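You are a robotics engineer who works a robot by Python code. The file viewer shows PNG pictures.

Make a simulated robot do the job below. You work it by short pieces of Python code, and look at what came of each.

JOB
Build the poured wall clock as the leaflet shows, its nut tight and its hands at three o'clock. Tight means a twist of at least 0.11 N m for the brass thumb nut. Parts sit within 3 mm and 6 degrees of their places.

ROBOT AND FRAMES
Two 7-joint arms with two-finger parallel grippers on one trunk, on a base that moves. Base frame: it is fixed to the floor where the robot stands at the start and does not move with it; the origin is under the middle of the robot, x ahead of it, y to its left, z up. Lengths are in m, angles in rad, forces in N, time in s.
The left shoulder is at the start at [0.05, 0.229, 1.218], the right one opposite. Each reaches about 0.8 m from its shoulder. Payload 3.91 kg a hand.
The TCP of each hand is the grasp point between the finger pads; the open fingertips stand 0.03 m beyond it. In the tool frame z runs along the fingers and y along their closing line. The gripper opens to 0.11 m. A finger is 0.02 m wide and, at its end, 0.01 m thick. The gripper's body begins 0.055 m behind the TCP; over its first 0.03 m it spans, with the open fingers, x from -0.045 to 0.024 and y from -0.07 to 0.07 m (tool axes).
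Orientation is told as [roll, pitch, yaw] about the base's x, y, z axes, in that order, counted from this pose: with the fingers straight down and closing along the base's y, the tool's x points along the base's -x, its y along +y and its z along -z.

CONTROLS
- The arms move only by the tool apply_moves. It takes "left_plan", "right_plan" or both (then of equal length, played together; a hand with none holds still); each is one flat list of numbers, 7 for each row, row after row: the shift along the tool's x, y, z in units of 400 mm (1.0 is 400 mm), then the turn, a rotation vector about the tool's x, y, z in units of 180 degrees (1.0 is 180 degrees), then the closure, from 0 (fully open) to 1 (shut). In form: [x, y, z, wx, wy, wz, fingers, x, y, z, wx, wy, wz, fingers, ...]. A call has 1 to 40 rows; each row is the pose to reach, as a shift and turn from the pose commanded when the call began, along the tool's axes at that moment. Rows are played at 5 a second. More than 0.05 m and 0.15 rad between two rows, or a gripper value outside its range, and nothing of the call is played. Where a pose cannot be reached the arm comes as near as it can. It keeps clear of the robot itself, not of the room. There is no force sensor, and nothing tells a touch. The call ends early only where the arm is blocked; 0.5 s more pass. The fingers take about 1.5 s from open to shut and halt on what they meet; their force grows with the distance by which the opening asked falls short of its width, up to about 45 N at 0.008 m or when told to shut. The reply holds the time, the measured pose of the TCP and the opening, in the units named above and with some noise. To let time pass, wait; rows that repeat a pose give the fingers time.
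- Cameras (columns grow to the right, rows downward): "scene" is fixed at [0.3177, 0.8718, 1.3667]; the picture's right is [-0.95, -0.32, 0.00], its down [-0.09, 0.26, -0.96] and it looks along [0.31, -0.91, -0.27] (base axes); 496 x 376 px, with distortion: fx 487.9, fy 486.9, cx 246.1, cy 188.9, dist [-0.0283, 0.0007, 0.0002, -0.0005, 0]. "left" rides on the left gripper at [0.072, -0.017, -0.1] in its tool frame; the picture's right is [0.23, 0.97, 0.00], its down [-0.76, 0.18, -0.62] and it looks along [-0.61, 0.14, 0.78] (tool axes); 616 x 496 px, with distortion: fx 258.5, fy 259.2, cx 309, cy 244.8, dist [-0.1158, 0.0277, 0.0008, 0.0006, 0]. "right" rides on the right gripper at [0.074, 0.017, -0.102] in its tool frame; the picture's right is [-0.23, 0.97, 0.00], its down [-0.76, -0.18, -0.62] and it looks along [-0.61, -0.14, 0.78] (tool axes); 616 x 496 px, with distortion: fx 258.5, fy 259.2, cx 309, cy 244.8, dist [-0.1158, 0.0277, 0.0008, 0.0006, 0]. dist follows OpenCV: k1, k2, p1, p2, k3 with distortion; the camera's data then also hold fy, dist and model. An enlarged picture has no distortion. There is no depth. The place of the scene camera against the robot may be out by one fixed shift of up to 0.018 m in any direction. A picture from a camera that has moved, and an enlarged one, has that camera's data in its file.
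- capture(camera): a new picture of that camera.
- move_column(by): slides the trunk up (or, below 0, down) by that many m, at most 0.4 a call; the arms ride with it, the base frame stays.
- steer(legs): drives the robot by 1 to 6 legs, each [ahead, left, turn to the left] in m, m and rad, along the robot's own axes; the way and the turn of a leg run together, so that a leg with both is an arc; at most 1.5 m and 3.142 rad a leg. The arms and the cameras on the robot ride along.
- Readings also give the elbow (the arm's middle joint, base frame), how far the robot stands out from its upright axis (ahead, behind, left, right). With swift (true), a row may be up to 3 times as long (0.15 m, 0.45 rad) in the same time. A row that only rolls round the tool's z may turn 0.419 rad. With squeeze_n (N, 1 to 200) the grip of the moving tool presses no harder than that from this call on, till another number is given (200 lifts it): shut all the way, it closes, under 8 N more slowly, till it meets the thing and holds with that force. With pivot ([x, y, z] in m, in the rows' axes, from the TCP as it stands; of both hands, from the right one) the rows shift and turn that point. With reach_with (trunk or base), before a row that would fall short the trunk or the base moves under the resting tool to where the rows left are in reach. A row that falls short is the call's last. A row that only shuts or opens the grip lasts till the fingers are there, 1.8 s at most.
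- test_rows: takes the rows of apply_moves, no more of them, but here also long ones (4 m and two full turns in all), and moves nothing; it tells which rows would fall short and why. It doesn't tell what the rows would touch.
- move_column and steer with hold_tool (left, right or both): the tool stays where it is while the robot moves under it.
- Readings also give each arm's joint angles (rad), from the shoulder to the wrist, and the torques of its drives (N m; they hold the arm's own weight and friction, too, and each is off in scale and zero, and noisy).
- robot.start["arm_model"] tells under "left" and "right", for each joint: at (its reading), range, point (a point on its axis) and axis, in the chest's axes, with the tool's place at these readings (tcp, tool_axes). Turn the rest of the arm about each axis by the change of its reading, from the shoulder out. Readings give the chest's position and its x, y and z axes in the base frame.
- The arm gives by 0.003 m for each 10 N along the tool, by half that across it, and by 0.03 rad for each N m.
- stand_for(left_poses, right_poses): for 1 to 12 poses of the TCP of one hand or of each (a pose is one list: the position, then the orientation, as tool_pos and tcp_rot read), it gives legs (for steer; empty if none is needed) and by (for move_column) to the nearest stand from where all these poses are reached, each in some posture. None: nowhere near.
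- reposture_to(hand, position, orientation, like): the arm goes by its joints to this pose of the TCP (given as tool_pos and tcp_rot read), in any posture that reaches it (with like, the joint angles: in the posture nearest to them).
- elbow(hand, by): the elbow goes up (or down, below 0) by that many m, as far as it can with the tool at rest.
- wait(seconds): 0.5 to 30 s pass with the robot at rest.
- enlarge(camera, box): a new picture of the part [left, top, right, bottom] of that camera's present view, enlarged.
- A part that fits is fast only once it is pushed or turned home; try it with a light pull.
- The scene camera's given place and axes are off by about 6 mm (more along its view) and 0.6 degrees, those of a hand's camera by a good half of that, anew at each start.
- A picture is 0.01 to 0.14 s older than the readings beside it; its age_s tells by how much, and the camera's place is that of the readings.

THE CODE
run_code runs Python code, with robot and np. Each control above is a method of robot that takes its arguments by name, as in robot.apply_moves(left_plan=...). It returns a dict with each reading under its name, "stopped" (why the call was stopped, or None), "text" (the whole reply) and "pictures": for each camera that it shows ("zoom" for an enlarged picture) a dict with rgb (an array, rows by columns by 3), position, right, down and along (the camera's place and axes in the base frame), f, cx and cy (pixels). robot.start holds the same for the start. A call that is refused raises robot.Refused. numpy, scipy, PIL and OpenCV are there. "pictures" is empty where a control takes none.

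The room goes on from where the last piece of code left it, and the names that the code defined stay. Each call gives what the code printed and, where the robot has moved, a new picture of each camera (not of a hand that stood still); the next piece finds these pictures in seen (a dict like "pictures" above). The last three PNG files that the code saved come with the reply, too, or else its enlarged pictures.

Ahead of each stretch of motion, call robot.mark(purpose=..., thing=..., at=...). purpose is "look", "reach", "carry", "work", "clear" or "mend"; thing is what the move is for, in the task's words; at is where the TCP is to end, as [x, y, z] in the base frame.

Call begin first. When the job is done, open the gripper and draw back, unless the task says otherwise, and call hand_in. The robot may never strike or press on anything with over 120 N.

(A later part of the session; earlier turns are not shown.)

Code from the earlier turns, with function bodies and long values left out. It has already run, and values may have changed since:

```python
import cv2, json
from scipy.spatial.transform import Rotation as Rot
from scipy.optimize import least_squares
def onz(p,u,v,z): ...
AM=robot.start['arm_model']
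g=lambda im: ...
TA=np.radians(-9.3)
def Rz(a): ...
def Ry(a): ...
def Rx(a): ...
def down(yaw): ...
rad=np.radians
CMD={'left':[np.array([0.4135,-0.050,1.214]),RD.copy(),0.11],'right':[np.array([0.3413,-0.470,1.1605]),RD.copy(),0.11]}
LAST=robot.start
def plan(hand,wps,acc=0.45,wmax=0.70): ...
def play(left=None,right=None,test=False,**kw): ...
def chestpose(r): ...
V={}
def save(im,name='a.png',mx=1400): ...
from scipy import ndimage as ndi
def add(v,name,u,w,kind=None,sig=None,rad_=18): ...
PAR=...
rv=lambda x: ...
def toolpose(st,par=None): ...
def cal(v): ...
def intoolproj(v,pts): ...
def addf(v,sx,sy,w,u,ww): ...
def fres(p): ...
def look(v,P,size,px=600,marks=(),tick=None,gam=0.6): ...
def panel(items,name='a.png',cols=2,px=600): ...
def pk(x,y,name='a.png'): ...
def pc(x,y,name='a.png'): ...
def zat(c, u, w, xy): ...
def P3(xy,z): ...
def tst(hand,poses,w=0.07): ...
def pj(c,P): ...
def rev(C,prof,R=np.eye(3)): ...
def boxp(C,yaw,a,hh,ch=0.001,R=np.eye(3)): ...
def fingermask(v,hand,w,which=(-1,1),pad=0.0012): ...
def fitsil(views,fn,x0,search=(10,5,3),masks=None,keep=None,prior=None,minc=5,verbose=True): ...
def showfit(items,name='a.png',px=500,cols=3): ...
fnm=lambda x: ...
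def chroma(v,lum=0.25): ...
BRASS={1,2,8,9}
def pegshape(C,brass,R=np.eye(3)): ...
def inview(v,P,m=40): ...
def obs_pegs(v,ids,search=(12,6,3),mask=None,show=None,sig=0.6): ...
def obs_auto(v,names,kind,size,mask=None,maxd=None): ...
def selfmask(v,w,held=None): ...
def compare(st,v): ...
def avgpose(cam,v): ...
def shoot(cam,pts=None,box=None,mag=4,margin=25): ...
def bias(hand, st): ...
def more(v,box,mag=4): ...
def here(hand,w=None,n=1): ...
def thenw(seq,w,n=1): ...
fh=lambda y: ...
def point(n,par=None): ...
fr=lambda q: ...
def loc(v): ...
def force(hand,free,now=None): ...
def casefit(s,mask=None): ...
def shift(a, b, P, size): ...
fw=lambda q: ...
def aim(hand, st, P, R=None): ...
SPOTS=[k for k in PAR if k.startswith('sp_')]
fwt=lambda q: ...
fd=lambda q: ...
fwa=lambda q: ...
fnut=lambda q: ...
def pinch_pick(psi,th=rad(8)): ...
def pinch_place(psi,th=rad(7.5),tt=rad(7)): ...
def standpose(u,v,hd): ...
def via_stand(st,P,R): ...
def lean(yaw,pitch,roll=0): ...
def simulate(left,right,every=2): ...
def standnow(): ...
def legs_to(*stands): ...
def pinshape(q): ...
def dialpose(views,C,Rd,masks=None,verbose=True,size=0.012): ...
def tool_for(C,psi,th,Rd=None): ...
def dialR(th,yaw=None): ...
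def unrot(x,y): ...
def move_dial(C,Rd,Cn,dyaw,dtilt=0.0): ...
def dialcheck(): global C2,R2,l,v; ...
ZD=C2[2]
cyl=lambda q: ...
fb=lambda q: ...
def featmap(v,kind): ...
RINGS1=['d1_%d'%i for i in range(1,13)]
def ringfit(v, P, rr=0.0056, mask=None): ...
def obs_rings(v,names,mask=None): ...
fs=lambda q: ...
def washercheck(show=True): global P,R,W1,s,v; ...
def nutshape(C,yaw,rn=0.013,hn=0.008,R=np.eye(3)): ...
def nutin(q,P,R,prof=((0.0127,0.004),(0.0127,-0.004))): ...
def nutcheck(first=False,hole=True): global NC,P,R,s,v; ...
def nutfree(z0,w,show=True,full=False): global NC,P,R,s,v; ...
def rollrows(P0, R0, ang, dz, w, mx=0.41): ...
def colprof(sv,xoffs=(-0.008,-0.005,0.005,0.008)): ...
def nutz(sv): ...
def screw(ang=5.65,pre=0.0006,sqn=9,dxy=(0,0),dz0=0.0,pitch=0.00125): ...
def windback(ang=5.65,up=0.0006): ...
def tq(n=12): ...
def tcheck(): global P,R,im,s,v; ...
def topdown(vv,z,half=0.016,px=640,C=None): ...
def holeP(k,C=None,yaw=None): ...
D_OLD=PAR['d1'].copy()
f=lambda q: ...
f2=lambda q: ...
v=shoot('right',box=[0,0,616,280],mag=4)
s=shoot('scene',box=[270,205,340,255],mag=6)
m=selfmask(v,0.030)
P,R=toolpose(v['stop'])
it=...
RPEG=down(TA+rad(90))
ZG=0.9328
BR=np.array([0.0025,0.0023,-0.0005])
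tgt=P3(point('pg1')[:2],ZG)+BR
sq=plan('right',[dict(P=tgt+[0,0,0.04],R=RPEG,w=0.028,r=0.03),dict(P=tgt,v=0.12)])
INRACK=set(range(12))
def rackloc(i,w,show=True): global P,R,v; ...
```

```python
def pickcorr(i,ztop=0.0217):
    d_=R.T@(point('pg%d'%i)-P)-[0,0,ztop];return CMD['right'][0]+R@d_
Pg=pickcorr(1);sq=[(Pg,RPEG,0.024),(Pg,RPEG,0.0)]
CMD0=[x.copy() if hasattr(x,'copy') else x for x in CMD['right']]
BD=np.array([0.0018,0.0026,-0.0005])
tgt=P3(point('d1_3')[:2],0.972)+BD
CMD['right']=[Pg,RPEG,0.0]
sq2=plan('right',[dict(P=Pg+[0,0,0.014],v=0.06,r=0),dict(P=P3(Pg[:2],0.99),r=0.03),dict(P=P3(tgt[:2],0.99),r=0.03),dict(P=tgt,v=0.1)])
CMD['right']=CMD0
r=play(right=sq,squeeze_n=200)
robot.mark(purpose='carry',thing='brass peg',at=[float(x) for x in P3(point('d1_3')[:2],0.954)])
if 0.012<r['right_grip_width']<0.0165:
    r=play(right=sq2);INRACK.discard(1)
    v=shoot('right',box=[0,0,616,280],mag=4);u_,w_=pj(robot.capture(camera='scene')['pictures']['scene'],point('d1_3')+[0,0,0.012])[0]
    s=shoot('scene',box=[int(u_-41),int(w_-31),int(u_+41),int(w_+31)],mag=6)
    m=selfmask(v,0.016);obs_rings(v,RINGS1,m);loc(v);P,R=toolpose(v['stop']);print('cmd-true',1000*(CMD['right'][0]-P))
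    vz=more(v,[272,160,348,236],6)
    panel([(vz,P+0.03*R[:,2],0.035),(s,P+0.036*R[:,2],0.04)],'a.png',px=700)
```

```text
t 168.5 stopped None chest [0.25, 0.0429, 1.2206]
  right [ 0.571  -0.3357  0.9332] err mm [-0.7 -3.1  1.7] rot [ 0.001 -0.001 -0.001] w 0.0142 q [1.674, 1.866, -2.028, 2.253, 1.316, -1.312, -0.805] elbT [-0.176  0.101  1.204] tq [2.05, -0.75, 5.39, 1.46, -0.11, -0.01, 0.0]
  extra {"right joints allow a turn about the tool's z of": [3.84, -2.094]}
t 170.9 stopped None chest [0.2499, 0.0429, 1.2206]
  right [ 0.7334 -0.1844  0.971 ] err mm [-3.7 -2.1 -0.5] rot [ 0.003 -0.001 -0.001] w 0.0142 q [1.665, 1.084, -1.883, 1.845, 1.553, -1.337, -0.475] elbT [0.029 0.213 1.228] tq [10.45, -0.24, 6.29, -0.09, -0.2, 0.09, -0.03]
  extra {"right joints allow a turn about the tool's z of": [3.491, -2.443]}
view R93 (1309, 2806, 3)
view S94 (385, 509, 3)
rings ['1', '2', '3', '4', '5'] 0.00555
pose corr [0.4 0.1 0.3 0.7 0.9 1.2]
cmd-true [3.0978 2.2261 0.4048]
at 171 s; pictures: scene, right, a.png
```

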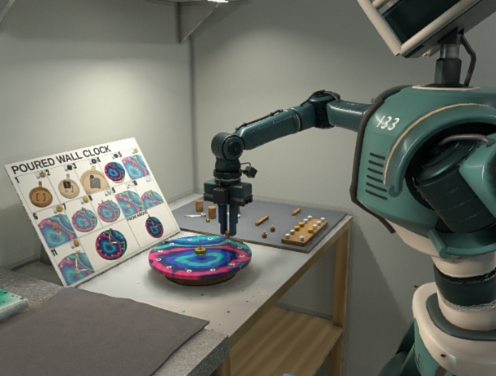

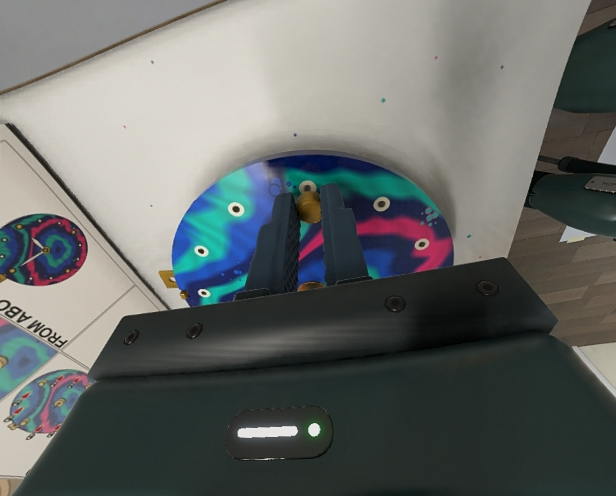

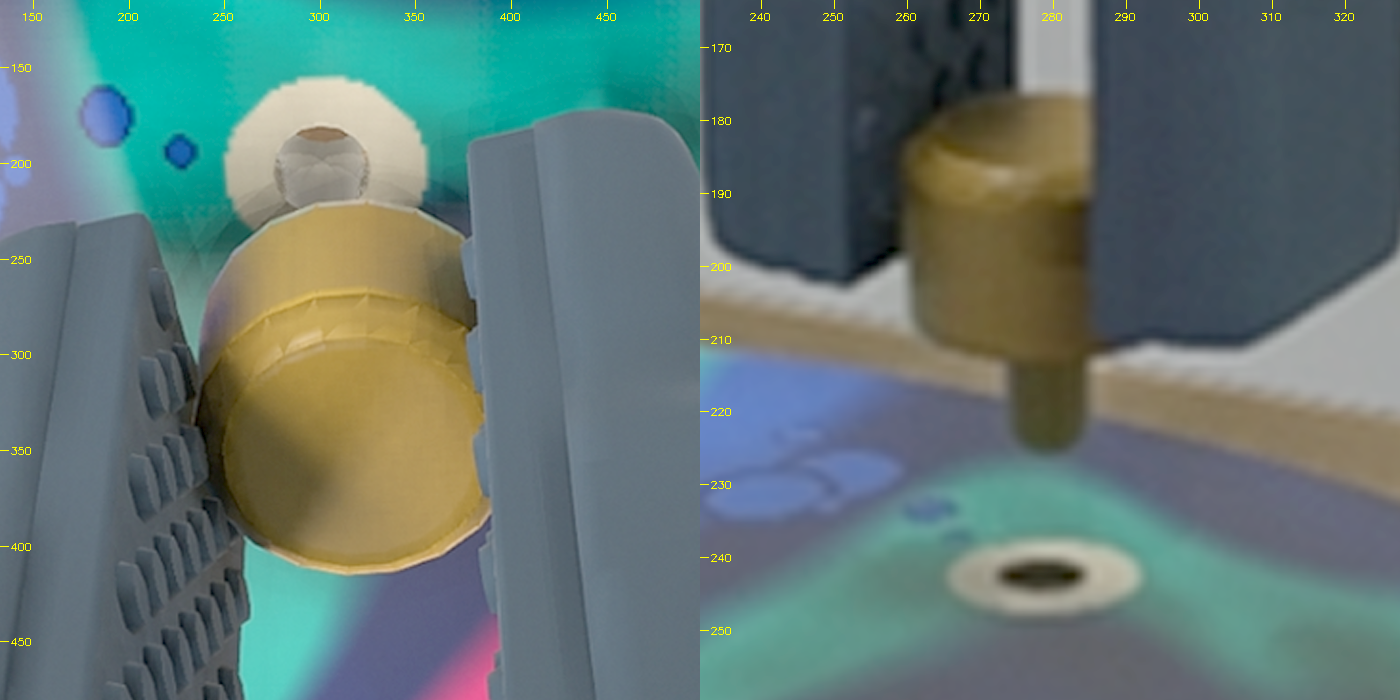

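```python
def fitmulti(parts,x0,search=(5,3,2),prior=None,minc=4):
    # parts: list of (view, fn, mask, keep); joint silhouette fit
    x=np.array(x0,float);Es=None
    for sr in search:
        data=[]
        for vv,fn,mk,kp in parts:
            c=cal(vv);uv=pj(c,fn(x));H=cv2.convexHull(uv.astype(np.float32))[:,0].astype(float);H=np.vstack([H,H[:1]])
            L=np.r_[0,np.cumsum(np.linalg.norm(np.diff(H,axis=0),axis=1))];t=np.arange(0,L[-1],1.5);p=np.stack([np.interp(t,L,H[:,j]) for j in(0,1)],1)
            tg=ndi.gaussian_filter1d(p,1.5,axis=0,order=1,mode='wrap');tg/=np.linalg.norm(tg,axis=1)[:,None];n=np.stack([tg[:,1],-tg[:,0]],1);n*=np.sign(((p-p.mean(0))*n).sum(1))[:,None]
            o=np.arange(-sr-3,sr+3.01,0.25)[None];im=vv['rgb']
            pr=np.mean([cv2.remap(im,*[(p[:,None,k]+n[:,None,k]*o+tg[:,None,k]*tt).astype(np.float32) for k in(0,1)],cv2.INTER_CUBIC).astype(float) for tt in(-1,0,1)],0)
            pr=255*(pr/255)**0.6;gm=np.linalg.norm(ndi.gaussian_filter1d(pr,3.2,axis=1,order=1),axis=2)*4;o=o[0]
            k=np.argmax(gm*np.exp(-0.5*(o/(0.9*sr))**2)*(np.abs(o)<=sr),1);ok=gm[np.arange(len(k)),k]>minc*0.5;e=p+n*o[k][:,None]
            ok&=(e[:,0]>3)&(e[:,1]>3)&(e[:,0]<im.shape[1]-4)&(e[:,1]<im.shape[0]-4)
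            if mk is not None: ok&=mk[p[:,1].astype(int).clip(0,im.shape[0]-1),p[:,0].astype(int).clip(0,im.shape[1]-1)]==0
            if kp is not None: ok&=kp(p,n)
            data.append((c,fn,n[ok],e[ok]))
        def res(y):
            return np.concatenate([(pj(c,fn(y))@n.T).max(0)-(n*e).sum(1) for c,fn,n,e in data if len(n)]+([(y-np.array(x0))/np.array(prior)] if prior is not None else []))
        s_=least_squares(res,x,x_scale=0.001,loss='cauchy',f_scale=max(0.5,sr/5));x=s_.x
    sd=np.sqrt(np.diag(np.linalg.pinv(s_.jac.T@s_.jac)))*0.5
    return x,[d_[3] for d_ in data],sd,np.median(np.abs(s_.fun))
def hullmask(vv,Q,grow=1):
    mk=np.zeros(vv['rgb'].shape[:2],np.uint8);cv2.fillConvexPoly(mk,cv2.convexHull(np.round(pj(cal(vv),Q)).astype(np.int32)),1)
    return cv2.dilate(mk,np.ones((2*grow+1,2*grow+1),np.uint8))
def truefingers(vv,w,pad=0.0004,which=(-1,1)):
    mk=np.zeros(vv['rgb'].shape[:2],np.uint8)
    for sg in which:
        for y1,z0,z1 in[(0.0105,-0.002,0.03),(0.0145,-0.06,0.002)]:
            mk|=hullmask(vv,np.array([[x,sg*(w/2+y),z_] for x in(-0.01-pad,0.01+pad) for y in(-pad,y1+pad) for z_ in(z0,z1+pad)])@R.T+P,0)
    return mk
def nearfinger(vv):
    y=(R.T@(cal(vv)['position']-P))[1];return (1,) if y>0 else (-1,)
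def headf(r_,hh=0.011): return lambda y:rev([0,0,0],[(r_-0.0016,0),(r_-0.0006,-0.0006),(r_,-0.0018),(r_,-hh+0.0003),(r_-0.0003,-hh)])@(R@Ry(y[3]*100)@np.diag([-1,1,-1])).T+P+R@y[:3]
def pinf(rp,L,hh=0.011): return lambda y:rev([0,0,0],[(rp,-hh),(rp,-hh-L+0.0009),(rp-0.0009,-hh-L)])@(R@Ry(y[3]*100)@np.diag([-1,1,-1])).T+P+R@y[:3]
fh=headf(0.008);x0=np.array([0,0,0.0217,0.0])
mz=truefingers(vz,0.0142);ms=truefingers(s,0.0142,which=nearfinger(s))
fp2=lambda y:pinf(y[4],y[5])(y)
x,E,sd,mad=fitmulti([(vz,fh,mz,None),(s,fh,ms,None),(s,fp2,ms|hullmask(s,fh(x0),2),None)],np.r_[x0,0.00225,0.009],prior=[0.002,0.001,0.0006,0.0003,0.001,0.003])
print(np.round(1000*x,2),np.round(1000*sd,2),mad,'tilt deg',np.degrees(x[3]*100))
showfit([(vz,fh(x),E[0]),(s,fh(x),E[1]),(s,fp2(x),E[2])],'a.png')
tip=P+R@(x[:3]+Ry(x[3]*100)@[0,0,0.011+x[5]]);print('tip-hole',1000*(tip-point('d1_3')))
```

```text
[-0.94 -0.22 22.24  0.64  2.26  8.33] [0.06 0.02 0.04 0.09 0.16 0.19] 0.5578008301710611 tilt deg 3.6836237548394326
tip-hole [-1.1534  0.1679  8.3502]
at 171 s; pictures: a.png
```

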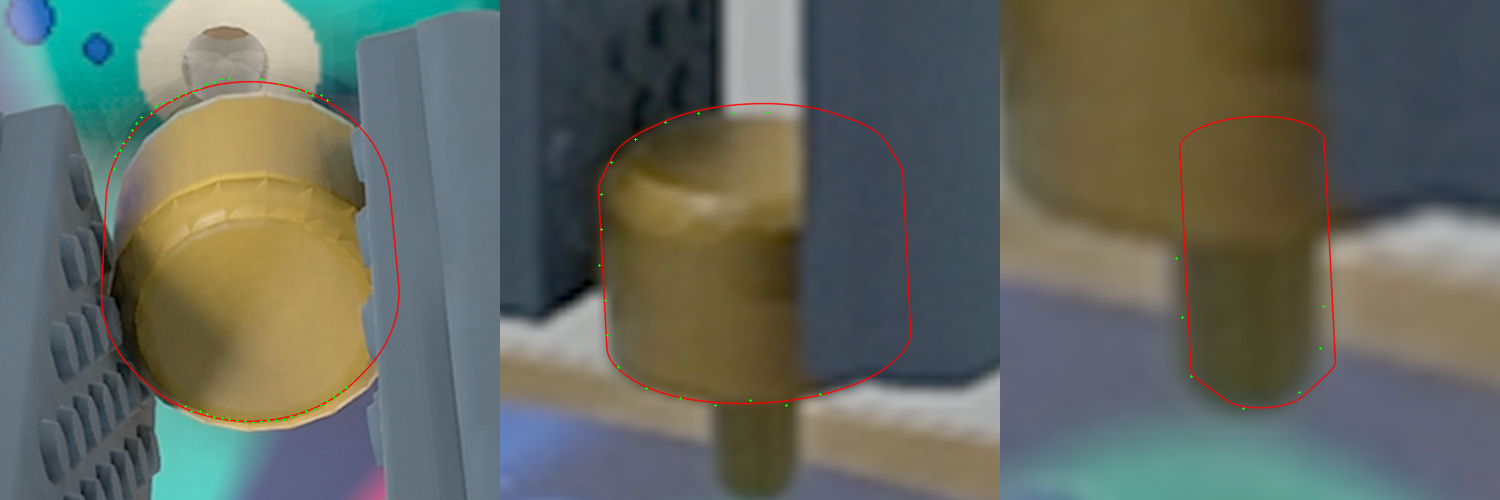

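```python
mz=truefingers(vz,0.0135,which=nearfinger(vz))
fh2=lambda y:headf(y[6],y[7])(y);fp2=lambda y:pinf(y[4],y[5],y[7])(y)
for xx in (-0.001,0.0):
    x0=np.array([xx,0,0.0212,0.0,0.00225,0.0085,0.0075,0.011])
    x,E,sd,mad=fitmulti([(vz,fh2,mz,None),(s,fh2,ms,None),(s,fp2,ms|hullmask(s,fh2(x0),2),None)],x0,search=(8,5,3,2),prior=[0.002,0.001,0.0006,0.0001,0.001,0.003,0.001,0.0005])
    print(np.round(1000*x,2),np.round(1000*sd,2),mad,'tilt deg',np.degrees(x[3]*100))
    tip=P+R@(x[:3]+Ry(x[3]*100)@[0,0,x[7]+x[5]]);print('tip-hole',1000*(tip-point('d1_3')))
    showfit([(vz,fh2(x),E[0]),(s,fh2(x),E[1]),(s,fp2(x),E[2])],'a.png' if xx else 'b.png',px=600)
```

```text
[-1.29  0.05 21.94  0.23  2.09  7.94  7.88 11.36] [0.04 0.02 0.06 0.05 0.07 0.14 0.02 0.08] 0.25428734339158154 tilt deg 1.3365073224228605
tip-hole [-1.2319  1.3418  8.639 ]
[-1.3   0.05 22.02  0.21  2.14  7.92  7.91 11.26] [0.04 0.02 0.06 0.06 0.07 0.15 0.02 0.07] 0.27346592299198846 tilt deg 1.1871516608805204
tip-hole [-1.225   1.3959  8.6831]
at 171 s; pictures: a.png, b.png
```

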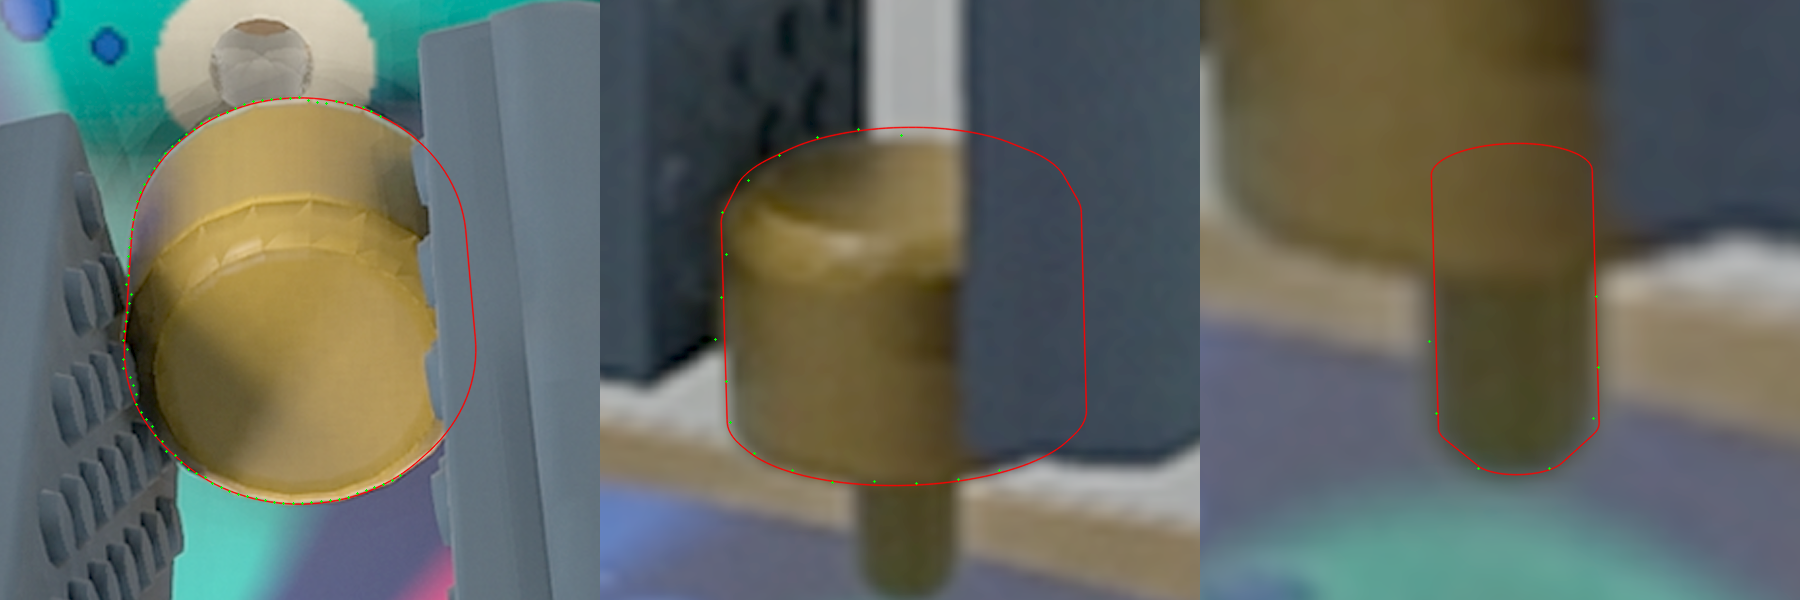

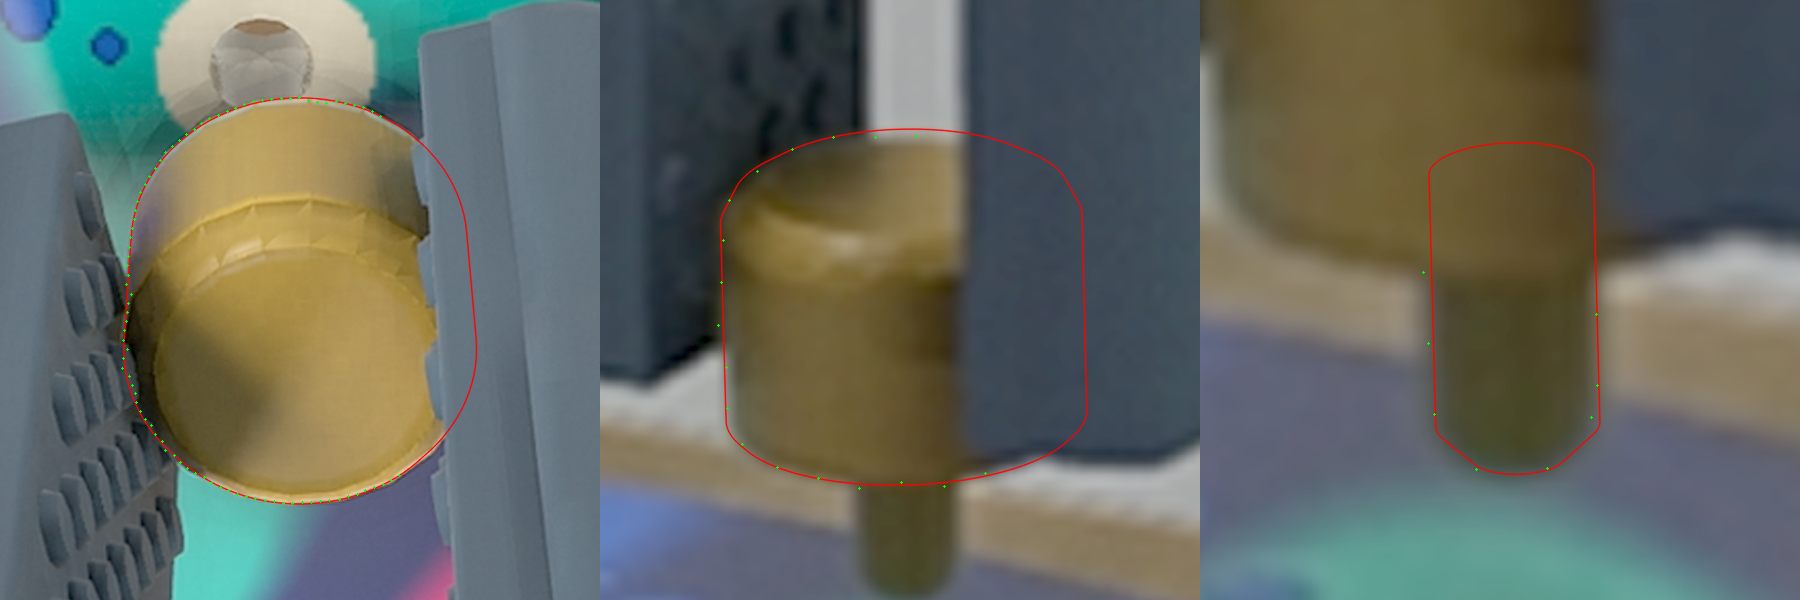

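```python
Pn,Rn=P.copy(),R.copy();v92=V['R92'];P,R=toolpose('R92')
for j in (1,2,8):
    x0=np.r_[R.T@(point('pg%d'%j)-P),0,0.00225,0.008,0.008,0.011]
    xr,E,sd,mad=fitmulti([(v92,fh2,truefingers(v92,0.028),None)],x0,search=(4,3,2),prior=[0.002,0.002,0.0001,1e-6,0.001,0.003,0.001,0.001])
    print(j,np.round(1000*(xr-x0),2),np.round(1000*xr[6:],2),mad)
    if j==1: it=[(v92,fh2(xr),E[0])];im92=look(v92,point('pg1')-[0,0,0.005],0.026,600)[0]
P,R=Pn,Rn
imz=look(vz,P+R@(x[:3]+[0,0,0.005]),0.026,600)[0]
save(np.hstack([im92,imz]),'b.png');showfit(it,'a.png',px=600)
```

```text
1 [ 0.23 -0.04 -0.   -0.    0.    0.   -0.05 -0.49] [ 7.95 10.51] 0.29047699776322133
2 [ 0.02 -0.08 -0.    0.    0.    0.   -0.05  0.56] [ 7.95 11.56] 0.22833397657321086
8 [ 0.01 -0.09  0.   -0.    0.    0.   -0.07  0.5 ] [ 7.93 11.5 ] 0.24917212819383394
at 171 s; pictures: b.png, a.png
```

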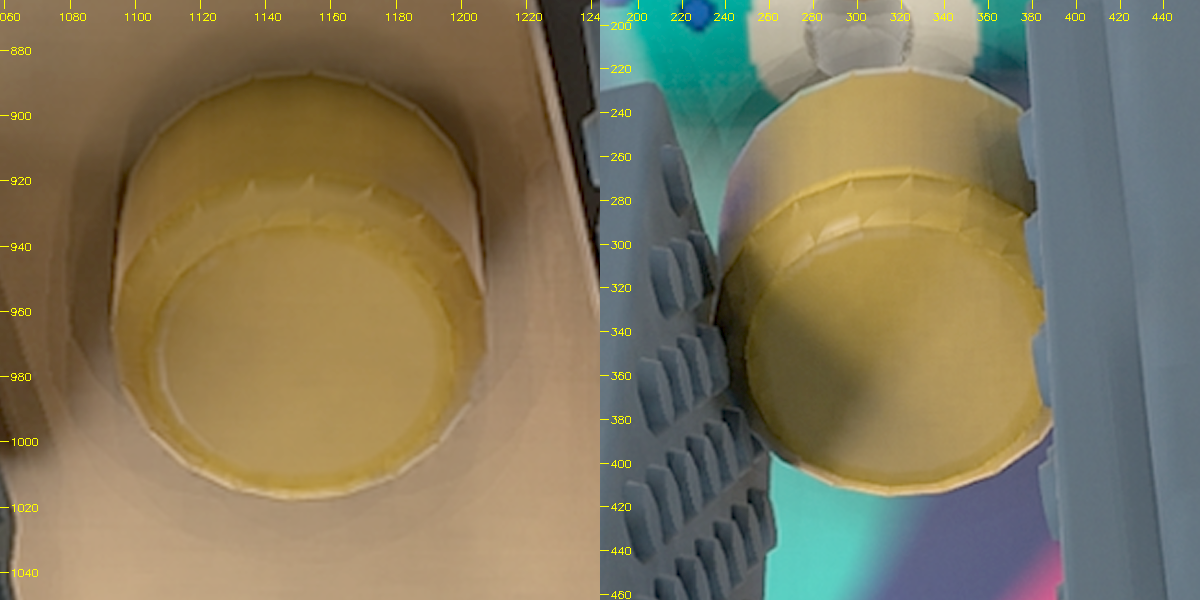

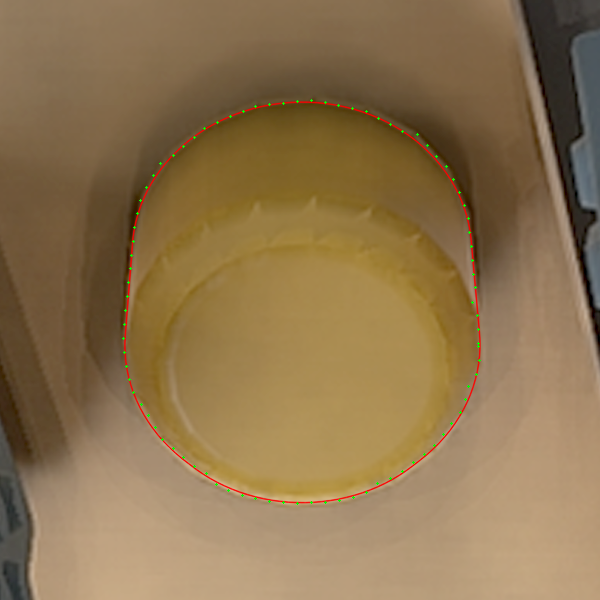

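```python
PL=0.008
def pegfit(brass,x0=None,usescene=True,show=True,w=None,pz=0.0005):
    r_=0.00795 if brass else 0.00597;w=w or (0.0135 if brass else 0.0097)
    fh=lambda y:headf(r_)(np.r_[y,0]);fp=lambda y:pinf(0.00213,PL)(np.r_[y,0])
    x0=np.array([-0.0005,0,0.0217]) if x0 is None else np.array(x0)
    mz=truefingers(vz,w,which=nearfinger(vz));parts=[(vz,fh,mz,None)]
    # coarse scan along x first
    best=None
    for dx in(-0.001,0,0.001):
        x,E,sd,mad=fitmulti(parts,x0+[dx,0,0],search=(8,4,2),prior=[0.003,0.0003,0.00005])
        if best is None or mad<best[0]: best=(mad,x)
    x=best[1]
    if usescene:
        ms=truefingers(s,w+0.0007,which=nearfinger(s));parts+=[(s,fh,ms,None)]
        if usescene>1: parts+=[(s,fp,ms|hullmask(s,fh(x),2),None)]
    x,E,sd,mad=fitmulti(parts,np.r_[x[:2],x0[2]],search=(3,2),prior=[0.003,0.0003,pz])
    print('peg top in tool',np.round(1000*x,2),'+-',np.round(1000*sd,2),'mad %.2f'%mad,[len(e_) for e_ in E])
    if show: showfit([(p_[0],p_[1](x),e_) for p_,e_ in zip(parts,E)],'a.png',px=450)
    return x
PIN=pegfit(True,usescene=2)
tip=P+R@(PIN+[0,0,0.011+PL]);off=tip-point('d1_3');print('tip-hole',1000*off)
```

```text
peg top in tool [-1.09  0.07 22.  ] +- [0.03 0.01 0.05] mad 0.29 [259, 50, 19]
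tip-hole [-1.207   1.5831  8.8822]
at 171 s; pictures: a.png
```

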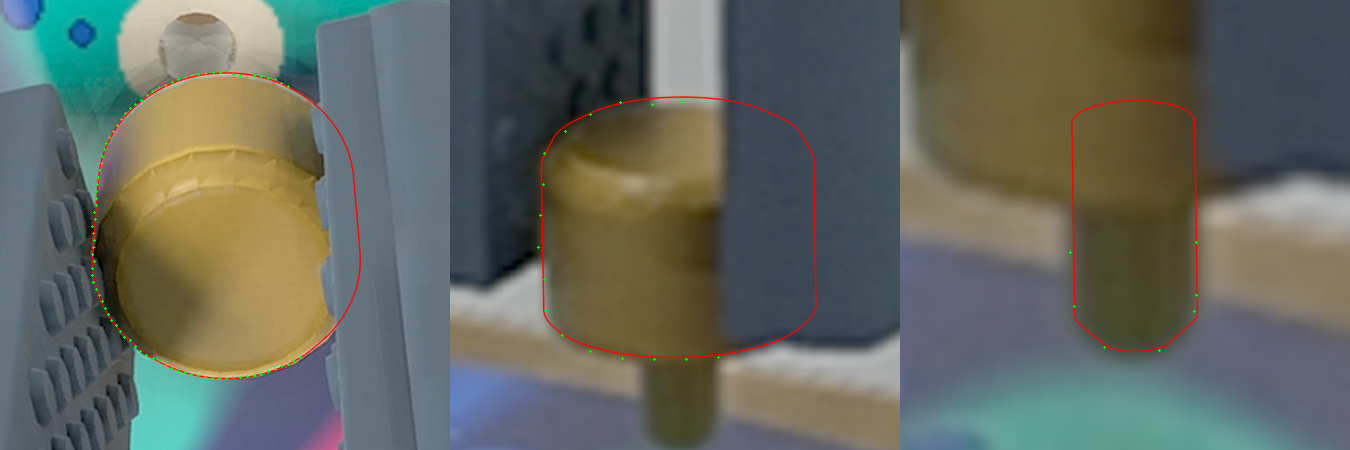

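```python
def dialloc(w,box=[0,0,616,280],sc=None):
    global v,vz,s,P,R
    v=shoot('right',box=box,mag=4);m=selfmask(v,w+0.002)
    obs_rings(v,['d1_%d'%k for k in range(1,13) if k not in FILLED and k!=CUR],m);loc(v);P,R=toolpose(v['stop'])
    vz=more(v,[272,160,348,236],6)
    if sc is not None:
        u_,w_=pj(SC,sc)[0];s=shoot('scene',box=[int(u_-41),int(w_-31),int(u_+41),int(w_+31)],mag=6)
    print('cmd-true',np.round(1000*(CMD['right'][0]-P),2),'tool z',np.round(np.degrees(R[:2,2]),2))
SC=robot.capture(camera='scene')['pictures']['scene'];FILLED={};CUR=3
def pegstat(brass,k,show=True,usescene=1):
    global PIN,off
    dialloc(0.015,sc=point('d1_%d'%k)+[0,0,0.012]);PIN=pegfit(brass,PIN,usescene=usescene,show=show)
    off=P+R@(PIN+[0,0,0.011+PL])-point('d1_%d'%k);print('tip-hole',np.round(1000*off,2),'head gap %.2f'%(1000*(off[2]+PL)))
FREE=LAST;P0=CMD['right'][0].copy()
r=play(right=plan('right',[dict(P=P0-[off[0],off[1],0.005],v=0.04,r=0.002),dict(P=P0-[off[0],off[1],off[2]+0.003],v=0.025)]))
pegstat(True,3);print(force('right',FREE))
```

```text
t 171.8 stopped None chest [0.2496, 0.043, 1.2206]
  right [ 0.7351 -0.1862  0.96  ] err mm [-3.2 -2.3  0.4] rot [ 0.001 -0.001 -0.001] w 0.0142 q [1.642, 1.079, -1.887, 1.831, 1.539, -1.316, -0.482] elbT [0.031 0.216 1.226] tq [10.46, -1.1, 6.11, -0.09, -0.18, 0.09, 0.01]
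  extra {"right joints allow a turn about the tool's z of": [3.491, -2.443]}
view R95 (1309, 2806, 3)
rings ['1', '2', '4', '5'] 0.00555
pose corr [-0.  -0.   0.5  1.5  0.1 -0.9]
view S96 (385, 509, 3)
cmd-true [ 3.13  2.44 -1.32] tool z [0.01 0.16]
peg top in tool [-1.1   0.04 22.09] +- [0.03 0.01 0.05] mad 0.37 [260, 53]
tip-hole [ 0.03 -0.21 -1.36] head gap 6.64
(array([-0.7, -1.4,  0.7]), array([ 0.25, -0.14,  0.04]))
at 172 s; pictures: scene, right, a.png
```

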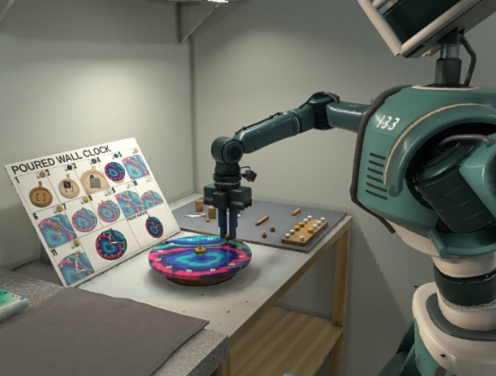

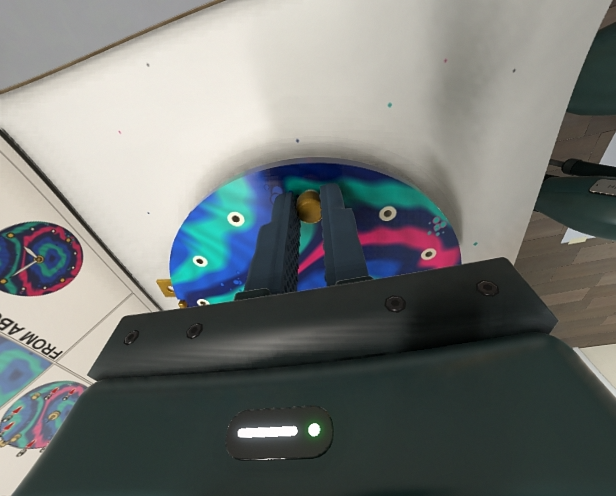

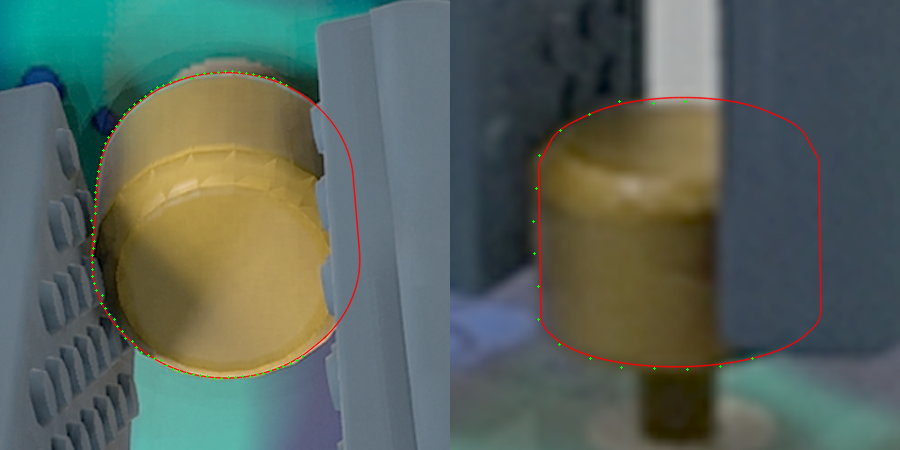

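```python
def outward():
    c,A=chestpose(LAST);S_=c+A@np.array(AM['right']['point'][1]);d_=(CMD['right'][0]-S_)*[1,1,0];return d_/np.linalg.norm(d_)
robot.mark(purpose='work',thing='brass peg',at=[float(x) for x in P3(point('d1_3')[:2],0.954)])
P0=CMD['right'][0].copy();SEAT=P0-[off[0],off[1],off[2]+PL];OUT=outward();print(OUT)
pr=0.003
r=play(right=plan('right',[dict(P=SEAT,v=0.02,r=0),dict(P=SEAT-[0,0,pr]-0.3*pr*OUT,v=0.015)]))
pegstat(True,3);print(force('right',FREE))
```

```text
[ 0.9997 -0.0249 -0.    ]
t 172.8 stopped None chest [0.2495, 0.0431, 1.2206]
  right [ 0.7354 -0.1854  0.953 ] err mm [-2.  -1.8  3. ] rot [ 0.001 -0.003 -0.004] w 0.0142 q [1.637, 1.075, -1.902, 1.829, 1.529, -1.295, -0.478] elbT [0.037 0.217 1.223] tq [8.5, -1.15, 4.0, 0.54, 0.17, 0.09, 0.02]
  extra {"right joints allow a turn about the tool's z of": [3.491, -2.443]}
view R97 (1309, 2806, 3)
rings ['1', '2', '4'] 0.00555
pose corr [ 0.  -0.5  0.4  0.3 -0.7 -0.5]
view S98 (385, 509, 3)
cmd-true [ 2.39  2.55 -4.27] tool z [0.27 0.1 ]
peg top in tool [-1.47 -0.12 22.36] +- [0.04 0.02 0.07] mad 0.46 [261, 52]
tip-hole [ 0.24  0.2  -8.33] head gap -0.33
(array([ 1.2, -1.9,  6.1]), array([ 0.14, -0.06,  0.05]))
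at 173 s; pictures: scene, right, a.png
```

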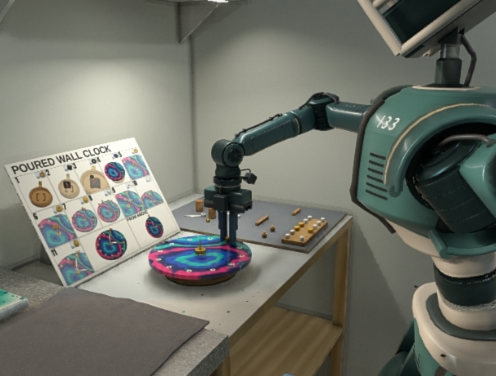

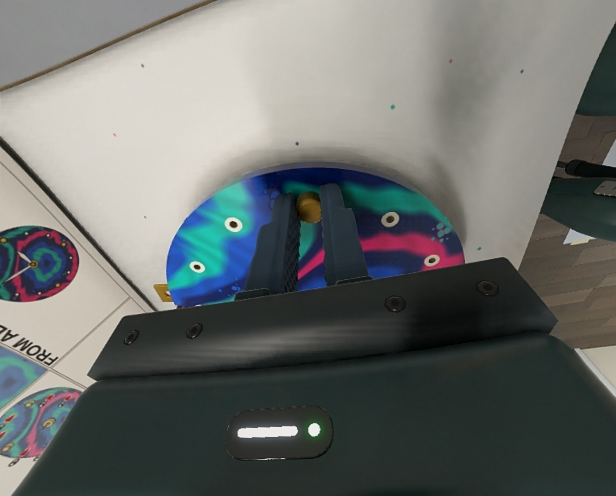

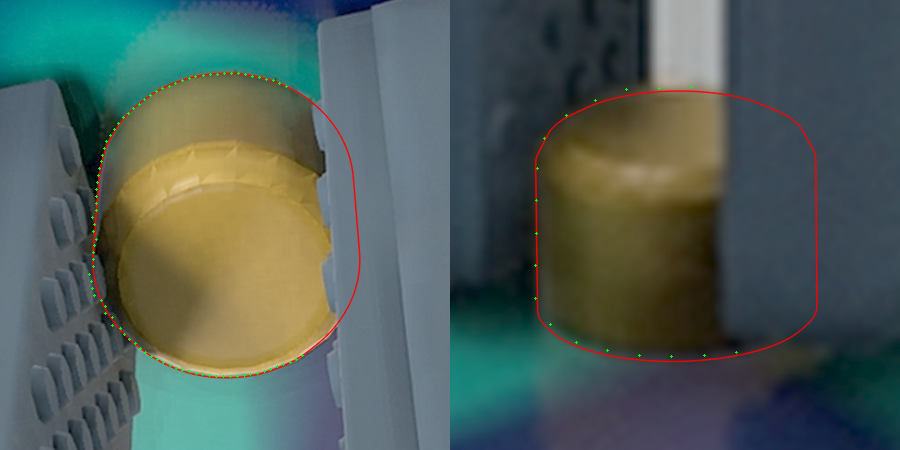

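```python
pr=0.006;PRESSED=LAST;s_pr=s
r=play(right=plan('right',[dict(P=SEAT-[0,0,pr]-0.3*pr*OUT,v=0.015,r=0),dict(P=SEAT+[0,0,0.0035]+0.0005*OUT,v=0.03)]))
pegstat(True,3);print(force('right',FREE))
s2=shoot('scene',box=[140,215,260,290],mag=6);C1,R1=dialpose([s2],PAR['d1'][:3],Rz(PAR['d1'][3]))
save(np.hstack([look(s_pr,point('d1_3')+[0,0,0.005],0.04)[0],look(s,point('d1_3')+[0,0,0.005],0.04)[0]]),'b.png')
```

```text
t 173.7 stopped None chest [0.2502, 0.0428, 1.2204]
  right [ 0.736  -0.1858  0.956 ] err mm [-2.8 -2.1 -0.5] rot [ 0.003  0.002 -0.001] w 0.0142 q [1.639, 1.073, -1.897, 1.824, 1.536, -1.304, -0.482] elbT [0.037 0.217 1.223] tq [12.87, -0.84, 7.69, 0.22, -0.1, -0.06, 0.03]
  extra {"right joints allow a turn about the tool's z of": [3.491, -2.443]}
view R99 (1309, 2806, 3)
rings ['1', '2', '4', '5'] 0.0056
pose corr [-0.9 -0.5 -1.1  2.4 -0.4 -3.8]
view S100 (385, 509, 3)
cmd-true [3.52 2.81 1.86] tool z [-0.07  0.28]
peg top in tool [-1.78 -0.21 22.98] +- [0.03 0.01 0.05] mad 0.32 [260, 55]
tip-hole [ 0.42  0.33 -8.57] head gap -0.57
(array([ 0.7, -0.9, -5.7]), array([ 0.23, -0.03,  0.05]))
view S101 (459, 735, 3)
dial [ 0.7696 -0.0928  0.9217] tilt 0.46 toward 67.0 yaw -19.95 n [11] mad 0.09
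at 174 s; pictures: scene, a.png, b.png
```

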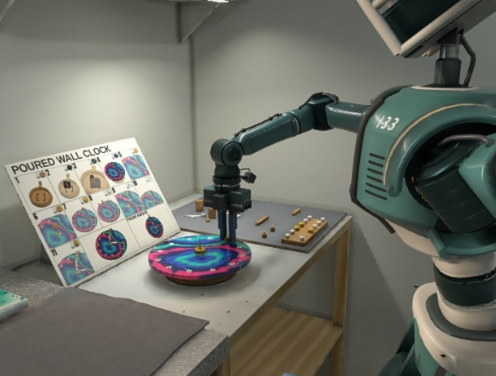

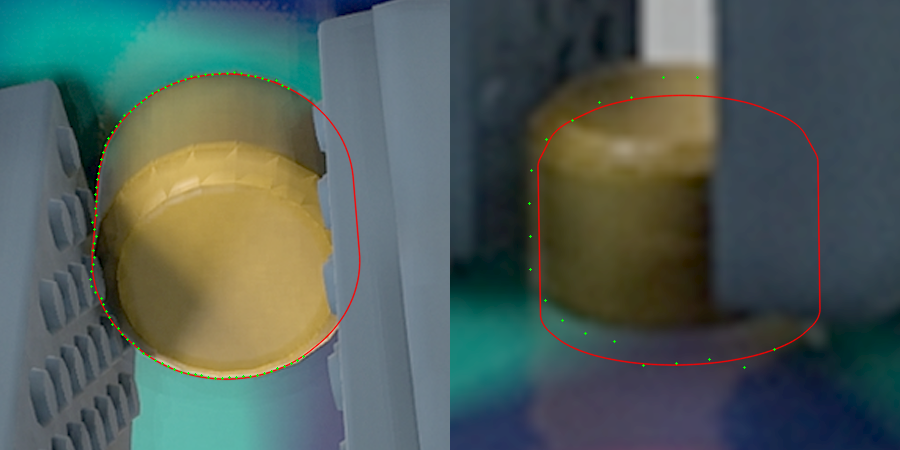

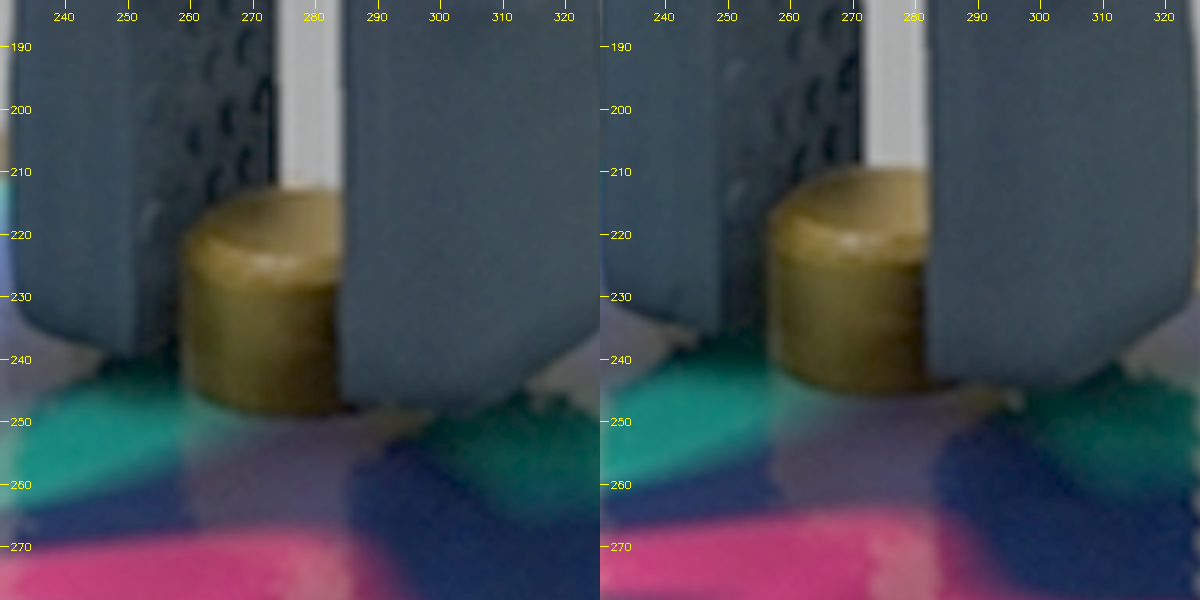

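```python
RES=0.0002;NT=1240;ax_=(np.arange(NT)-NT/2+0.5)*RES;TX,TY=np.meshgrid(ax_,-ax_);TR=np.hypot(TX,TY)
def dial2base(X,Y,D,Rd=None):
    Rd=Rz(D[3]) if Rd is None else Rd;return np.stack([X,Y,np.zeros_like(X)],-1)@Rd.T+D[:3]
def rectify(vv,D,mask=None,Rd=None):
    c=cal(vv);uv=pj(c,dial2base(TX,TY,D,Rd).reshape(-1,3)).reshape(NT,NT,2).astype(np.float32);src=vv['rgb']
    im=cv2.remap(src,uv[...,0],uv[...,1],cv2.INTER_CUBIC);bad=(src.max(2)==0).astype(np.uint8)
    if mask is not None: bad|=mask
    bad=cv2.dilate(bad,np.ones((7,7),np.uint8));ok=cv2.remap(1-bad,uv[...,0],uv[...,1],cv2.INTER_NEAREST)>0
    return im,ok&(TR<0.119)
def centremask(vv,D): return hullmask(vv,rev(D[:3],[(0.0165,0),(0.015,0.016)]),2)|hullmask(vv,rev(D[:3],[(0.005,0),(0.003,0.039)]),2)
D1=PAR['d1'].copy();st=[]
for n,D,w_ in [('R66',D_OLD,0.036),('R68',D_OLD,0.025),('R70',D_OLD,0.034),('R72',D_OLD,0.025),('R88',D1,0.0305),('R90',D1,0.0305),('R93',D1,0.016)]:
    vv=V[n];Pq,Rq=toolpose(vv['stop']);mk=selfmask(vv,w_)|centremask(vv,D)
    if n=='R93': mk|=hullmask(vv,rev(Pq-[0,0,0.021],[(0.011,0),(0.011,-0.013)]),3)
    im,ok=rectify(vv,D,mk);c=cal(vv);dist=np.linalg.norm(dial2base(TX,TY,D)-c['position'],axis=2);ok&=(c['position'][2]-D[2])/dist>0.62
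    a=im.astype(np.float32);a[~ok]=np.nan;st.append(a)
import warnings
with warnings.catch_warnings():
    warnings.simplefilter('ignore');TEX=np.nanmedian(np.array(st),0)
TOK=~np.isnan(TEX[...,0]);TEX=np.nan_to_num(TEX).astype(np.uint8);save(g(TEX),'a.png')
```

```text
at 174 s; pictures: a.png
```

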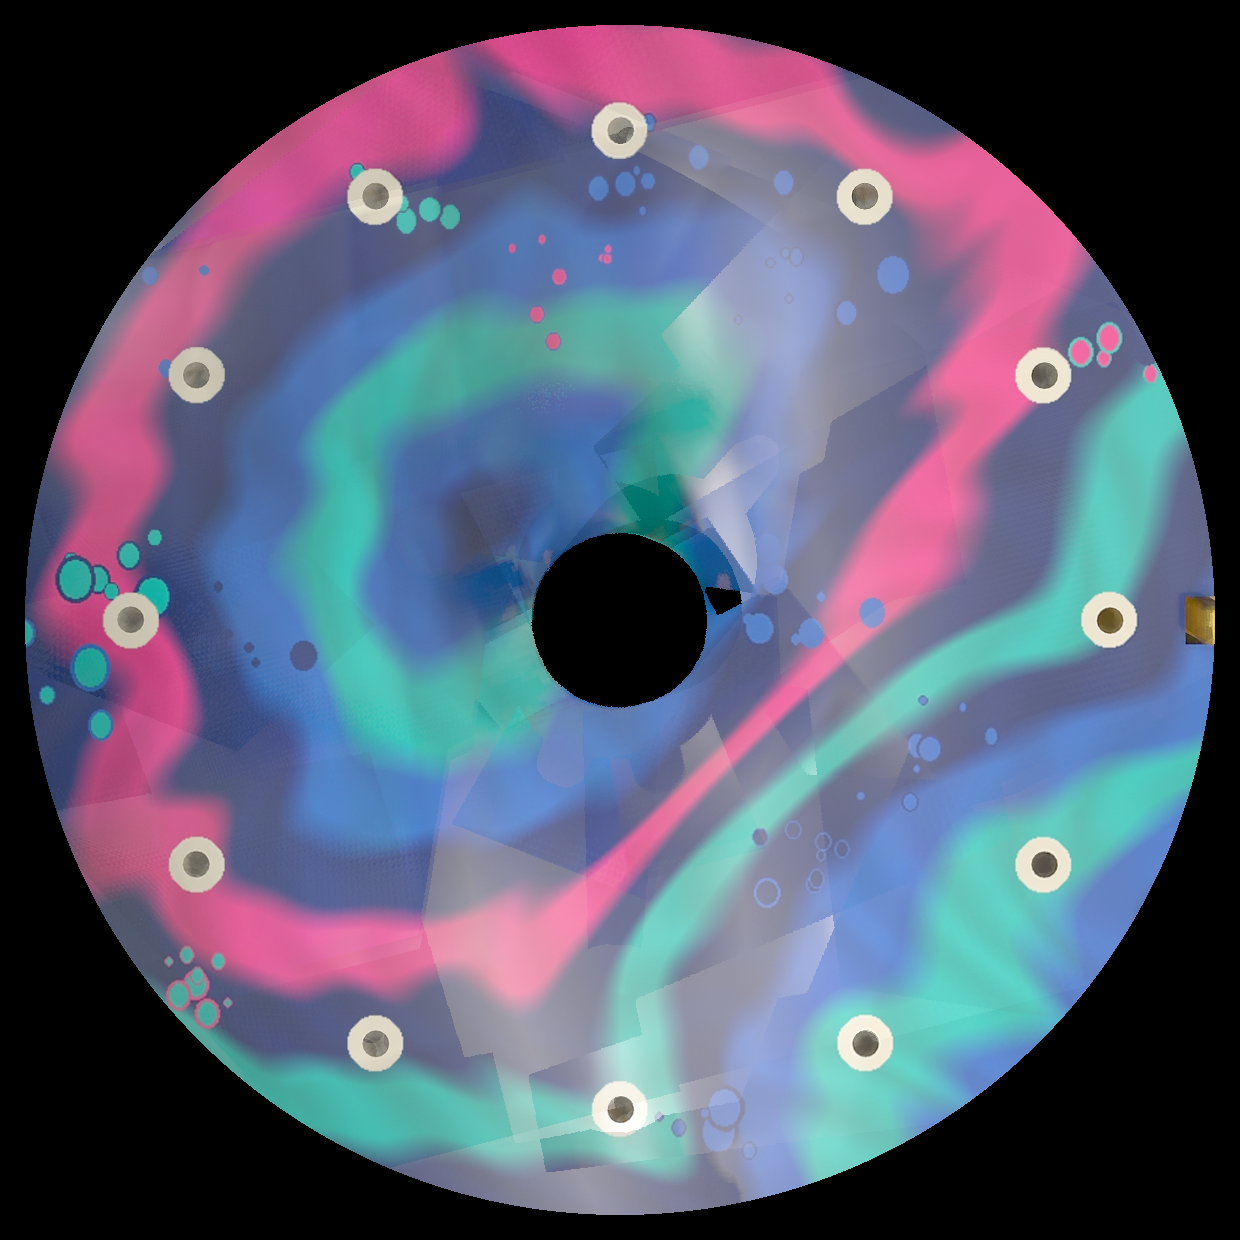

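```python
TXP=np.array([(405,220),(440,213),(598,188),(636,183),(698,156),(783,182),(893,274),(846,313),(559,276),(537,314),(553,341),(512,247),(542,239),(606,255),(1095,347),(1150,374),(872,612),(811,633),(759,628),(923,700),(991,736),(925,747),(910,802),(760,836),(767,892),(828,845),(815,880),(679,1127),(724,1115),(207,1013),(187,990),(218,961),(187,955),(100,724),(90,666),(47,694),(80,578),(129,554),(154,537),(303,655),(252,655),(204,270),(150,275),(790,258)])
TXY=np.stack([ax_[TXP[:,0]],-ax_[TXP[:,1]]],1)
_point2=globals().get('_point2',point)
def point(n,par=None):
    par=par or PAR
    if n.startswith('tx_'): D=par['d1'];return D[:3]+Rz(D[3])@np.r_[TXY[int(n[3:])],0]
    return _point2(n,par)
def hp(im,sg=1.0): im=im.astype(np.float32);return cv2.GaussianBlur(im,(0,0),sg)-cv2.GaussianBlur(im,(0,0),9)
TH_=hp(TEX);TH_S=hp(TEX,2.5)
def pegsmask(vv):
    mk=centremask(vv,PAR['d1'])
    for k,b_ in FILLED.items(): mk|=hullmask(vv,rev(point('d1_%d'%k),[(0.009 if b_ else 0.007,0),(0.009 if b_ else 0.007,0.012)]),1)
    return mk
def texobs(vv,mask=None,sr=18,hw=20,thr=0.62,D=None,Rd=None):
    D=PAR['d1'] if D is None else D;mk=pegsmask(vv)
    if mask is not None: mk|=mask
    im,ok=rectify(vv,D,mk,Rd);sc=vv['cam']=='scene';H=hp(im);out=[];c=cal(vv);T_=TH_S if sc else TH_
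    for i,(x_,y_) in enumerate(TXP):
        if not ok[y_-hw+4:y_+hw-3,x_-hw+4:x_+hw-3].all(): continue
        if min(x_,y_)<hw+sr or max(x_,y_)>NT-hw-sr-1: continue
        rr=cv2.matchTemplate(H[y_-hw-sr:y_+hw+sr+1,x_-hw-sr:x_+hw+sr+1],T_[y_-hw:y_+hw+1,x_-hw:x_+hw+1],cv2.TM_CCOEFF_NORMED)
        _,mx,_,(a,b_)=cv2.minMaxLoc(rr)
        if mx<thr or min(a,b_)==0 or max(a,b_)==2*sr: continue
        sub=lambda l_,c_,r_:0.5*(l_-r_)/(l_-2*c_+r_)
        dx=a-sr+sub(*rr[b_,a-1:a+2]);dy=b_-sr+sub(*rr[b_-1:b_+2,a])
        out.append((i,pj(c,dial2base(np.array([TXY[i,0]+dx*RES]),np.array([TXY[i,1]-dy*RES]),D,Rd))[0],mx))
    return out
def dialscene(sv,hand=True,tilt=False,update=True):
    # dial pose from the scene camera: free rings and pattern
    mk=truefingers(sv,LAST['right_grip_width'],pad=0.003) if hand else np.zeros(sv['rgb'].shape[:2],np.uint8)
    if hand: mk|=hullmask(sv,rev(P+R@[0,0,0.02],[(0.011,0),(0.011,-0.024)]),1)|hullmask(sv,np.array([[a,b_,c_] for a in(-.045,.1) for b_ in(-.07,.07) for c_ in(-.2,-.055)])@R.T+P,1)
    c=cal(sv);D=PAR['d1'];ob=[(TXY[i],uv,0.6) for i,uv,_ in texobs(sv,mk)];nt=len(ob);pm=pegsmask(sv)|mk
    for k in range(1,13):
        if k in FILLED: continue
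        Pk=point('d1_%d'%k);u_,w_=pj(c,Pk)[0]
        if not inview(sv,Pk,15) or pm[int(w_),int(u_)]: continue
        o=ringfit(sv,Pk,mask=pm)
        if o is not None: ob.append((PAR['dr'][0]*np.array([np.cos(k*np.pi/6),-np.sin(k*np.pi/6)]),np.array(o[0]),0.2))
    X=np.array([np.r_[o[0],0] for o in ob]);U=np.array([o[1] for o in ob]);S_=np.array([o[2] for o in ob])[:,None]
    def f(y): return np.r_[((pj(c,X@(rv([y[4],y[5],0])@Rz(y[3])).T+y[:3])-U)/S_).ravel(),(y[2]-ZD)/(0.003 if tilt else 1e-6),y[4:]/(0.03 if tilt else 1e-6),(y[:2]-D[:2])/(0.0007 if tilt else 0.005)]
    s_=least_squares(f,np.r_[D[:2],ZD,D[3],0,0],x_scale=0.001,loss='soft_l1',f_scale=1.5);y=s_.x
    print('dial: moved mm',np.round(1000*(y[:3]-D[:3]),2),'yaw %.2f'%np.degrees(y[3]),'tilt',np.round(np.degrees(y[4:]),2),'n tex',nt,'rings',len(ob)-nt,'mad %.2f'%np.median(np.abs(s_.fun)))
    if update and not tilt: PAR['d1']=y[:4].copy()
    return y
ZD=0.9212
for n in ['R88','R90','R93','S89']:
    vv=V[n];ob=texobs(vv,selfmask(vv,0.03) if n[0]=='R' else None);c=cal(vv)
    er=np.array([onz(c,*uv,ZD)[:2]-point('tx_%d'%i)[:2] for i,uv,_ in ob])*1000;print(n,len(ob),np.round(np.median(er,0),2),np.round(np.median(np.abs(er),0),2),np.round(np.abs(er).max(0),2))
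dialscene(V['S89'],hand=False,update=False);y=dialscene(s2,tilt=True)
```

```text
R88 25 [0.06 0.02] [0.06 0.05] [0.12 0.09]
R90 36 [0.05 0.04] [0.05 0.05] [0.16 0.12]
R93 5 [ 0.01 -0.04] [0.01 0.05] [0.06 0.11]
S89 37 [0.01 0.01] [0.03 0.07] [0.18 0.17]
dial: moved mm [-0.01  0.01 -0.02] yaw -20.25 tilt [-0.  0.] n tex 37 rings 12 mad 0.16
dial: moved mm [0.61 0.03 0.43] yaw -19.96 tilt [-0.42  0.19] n tex 35 rings 11 mad 0.14
at 174 s; pictures: none, as the robot has not moved
```

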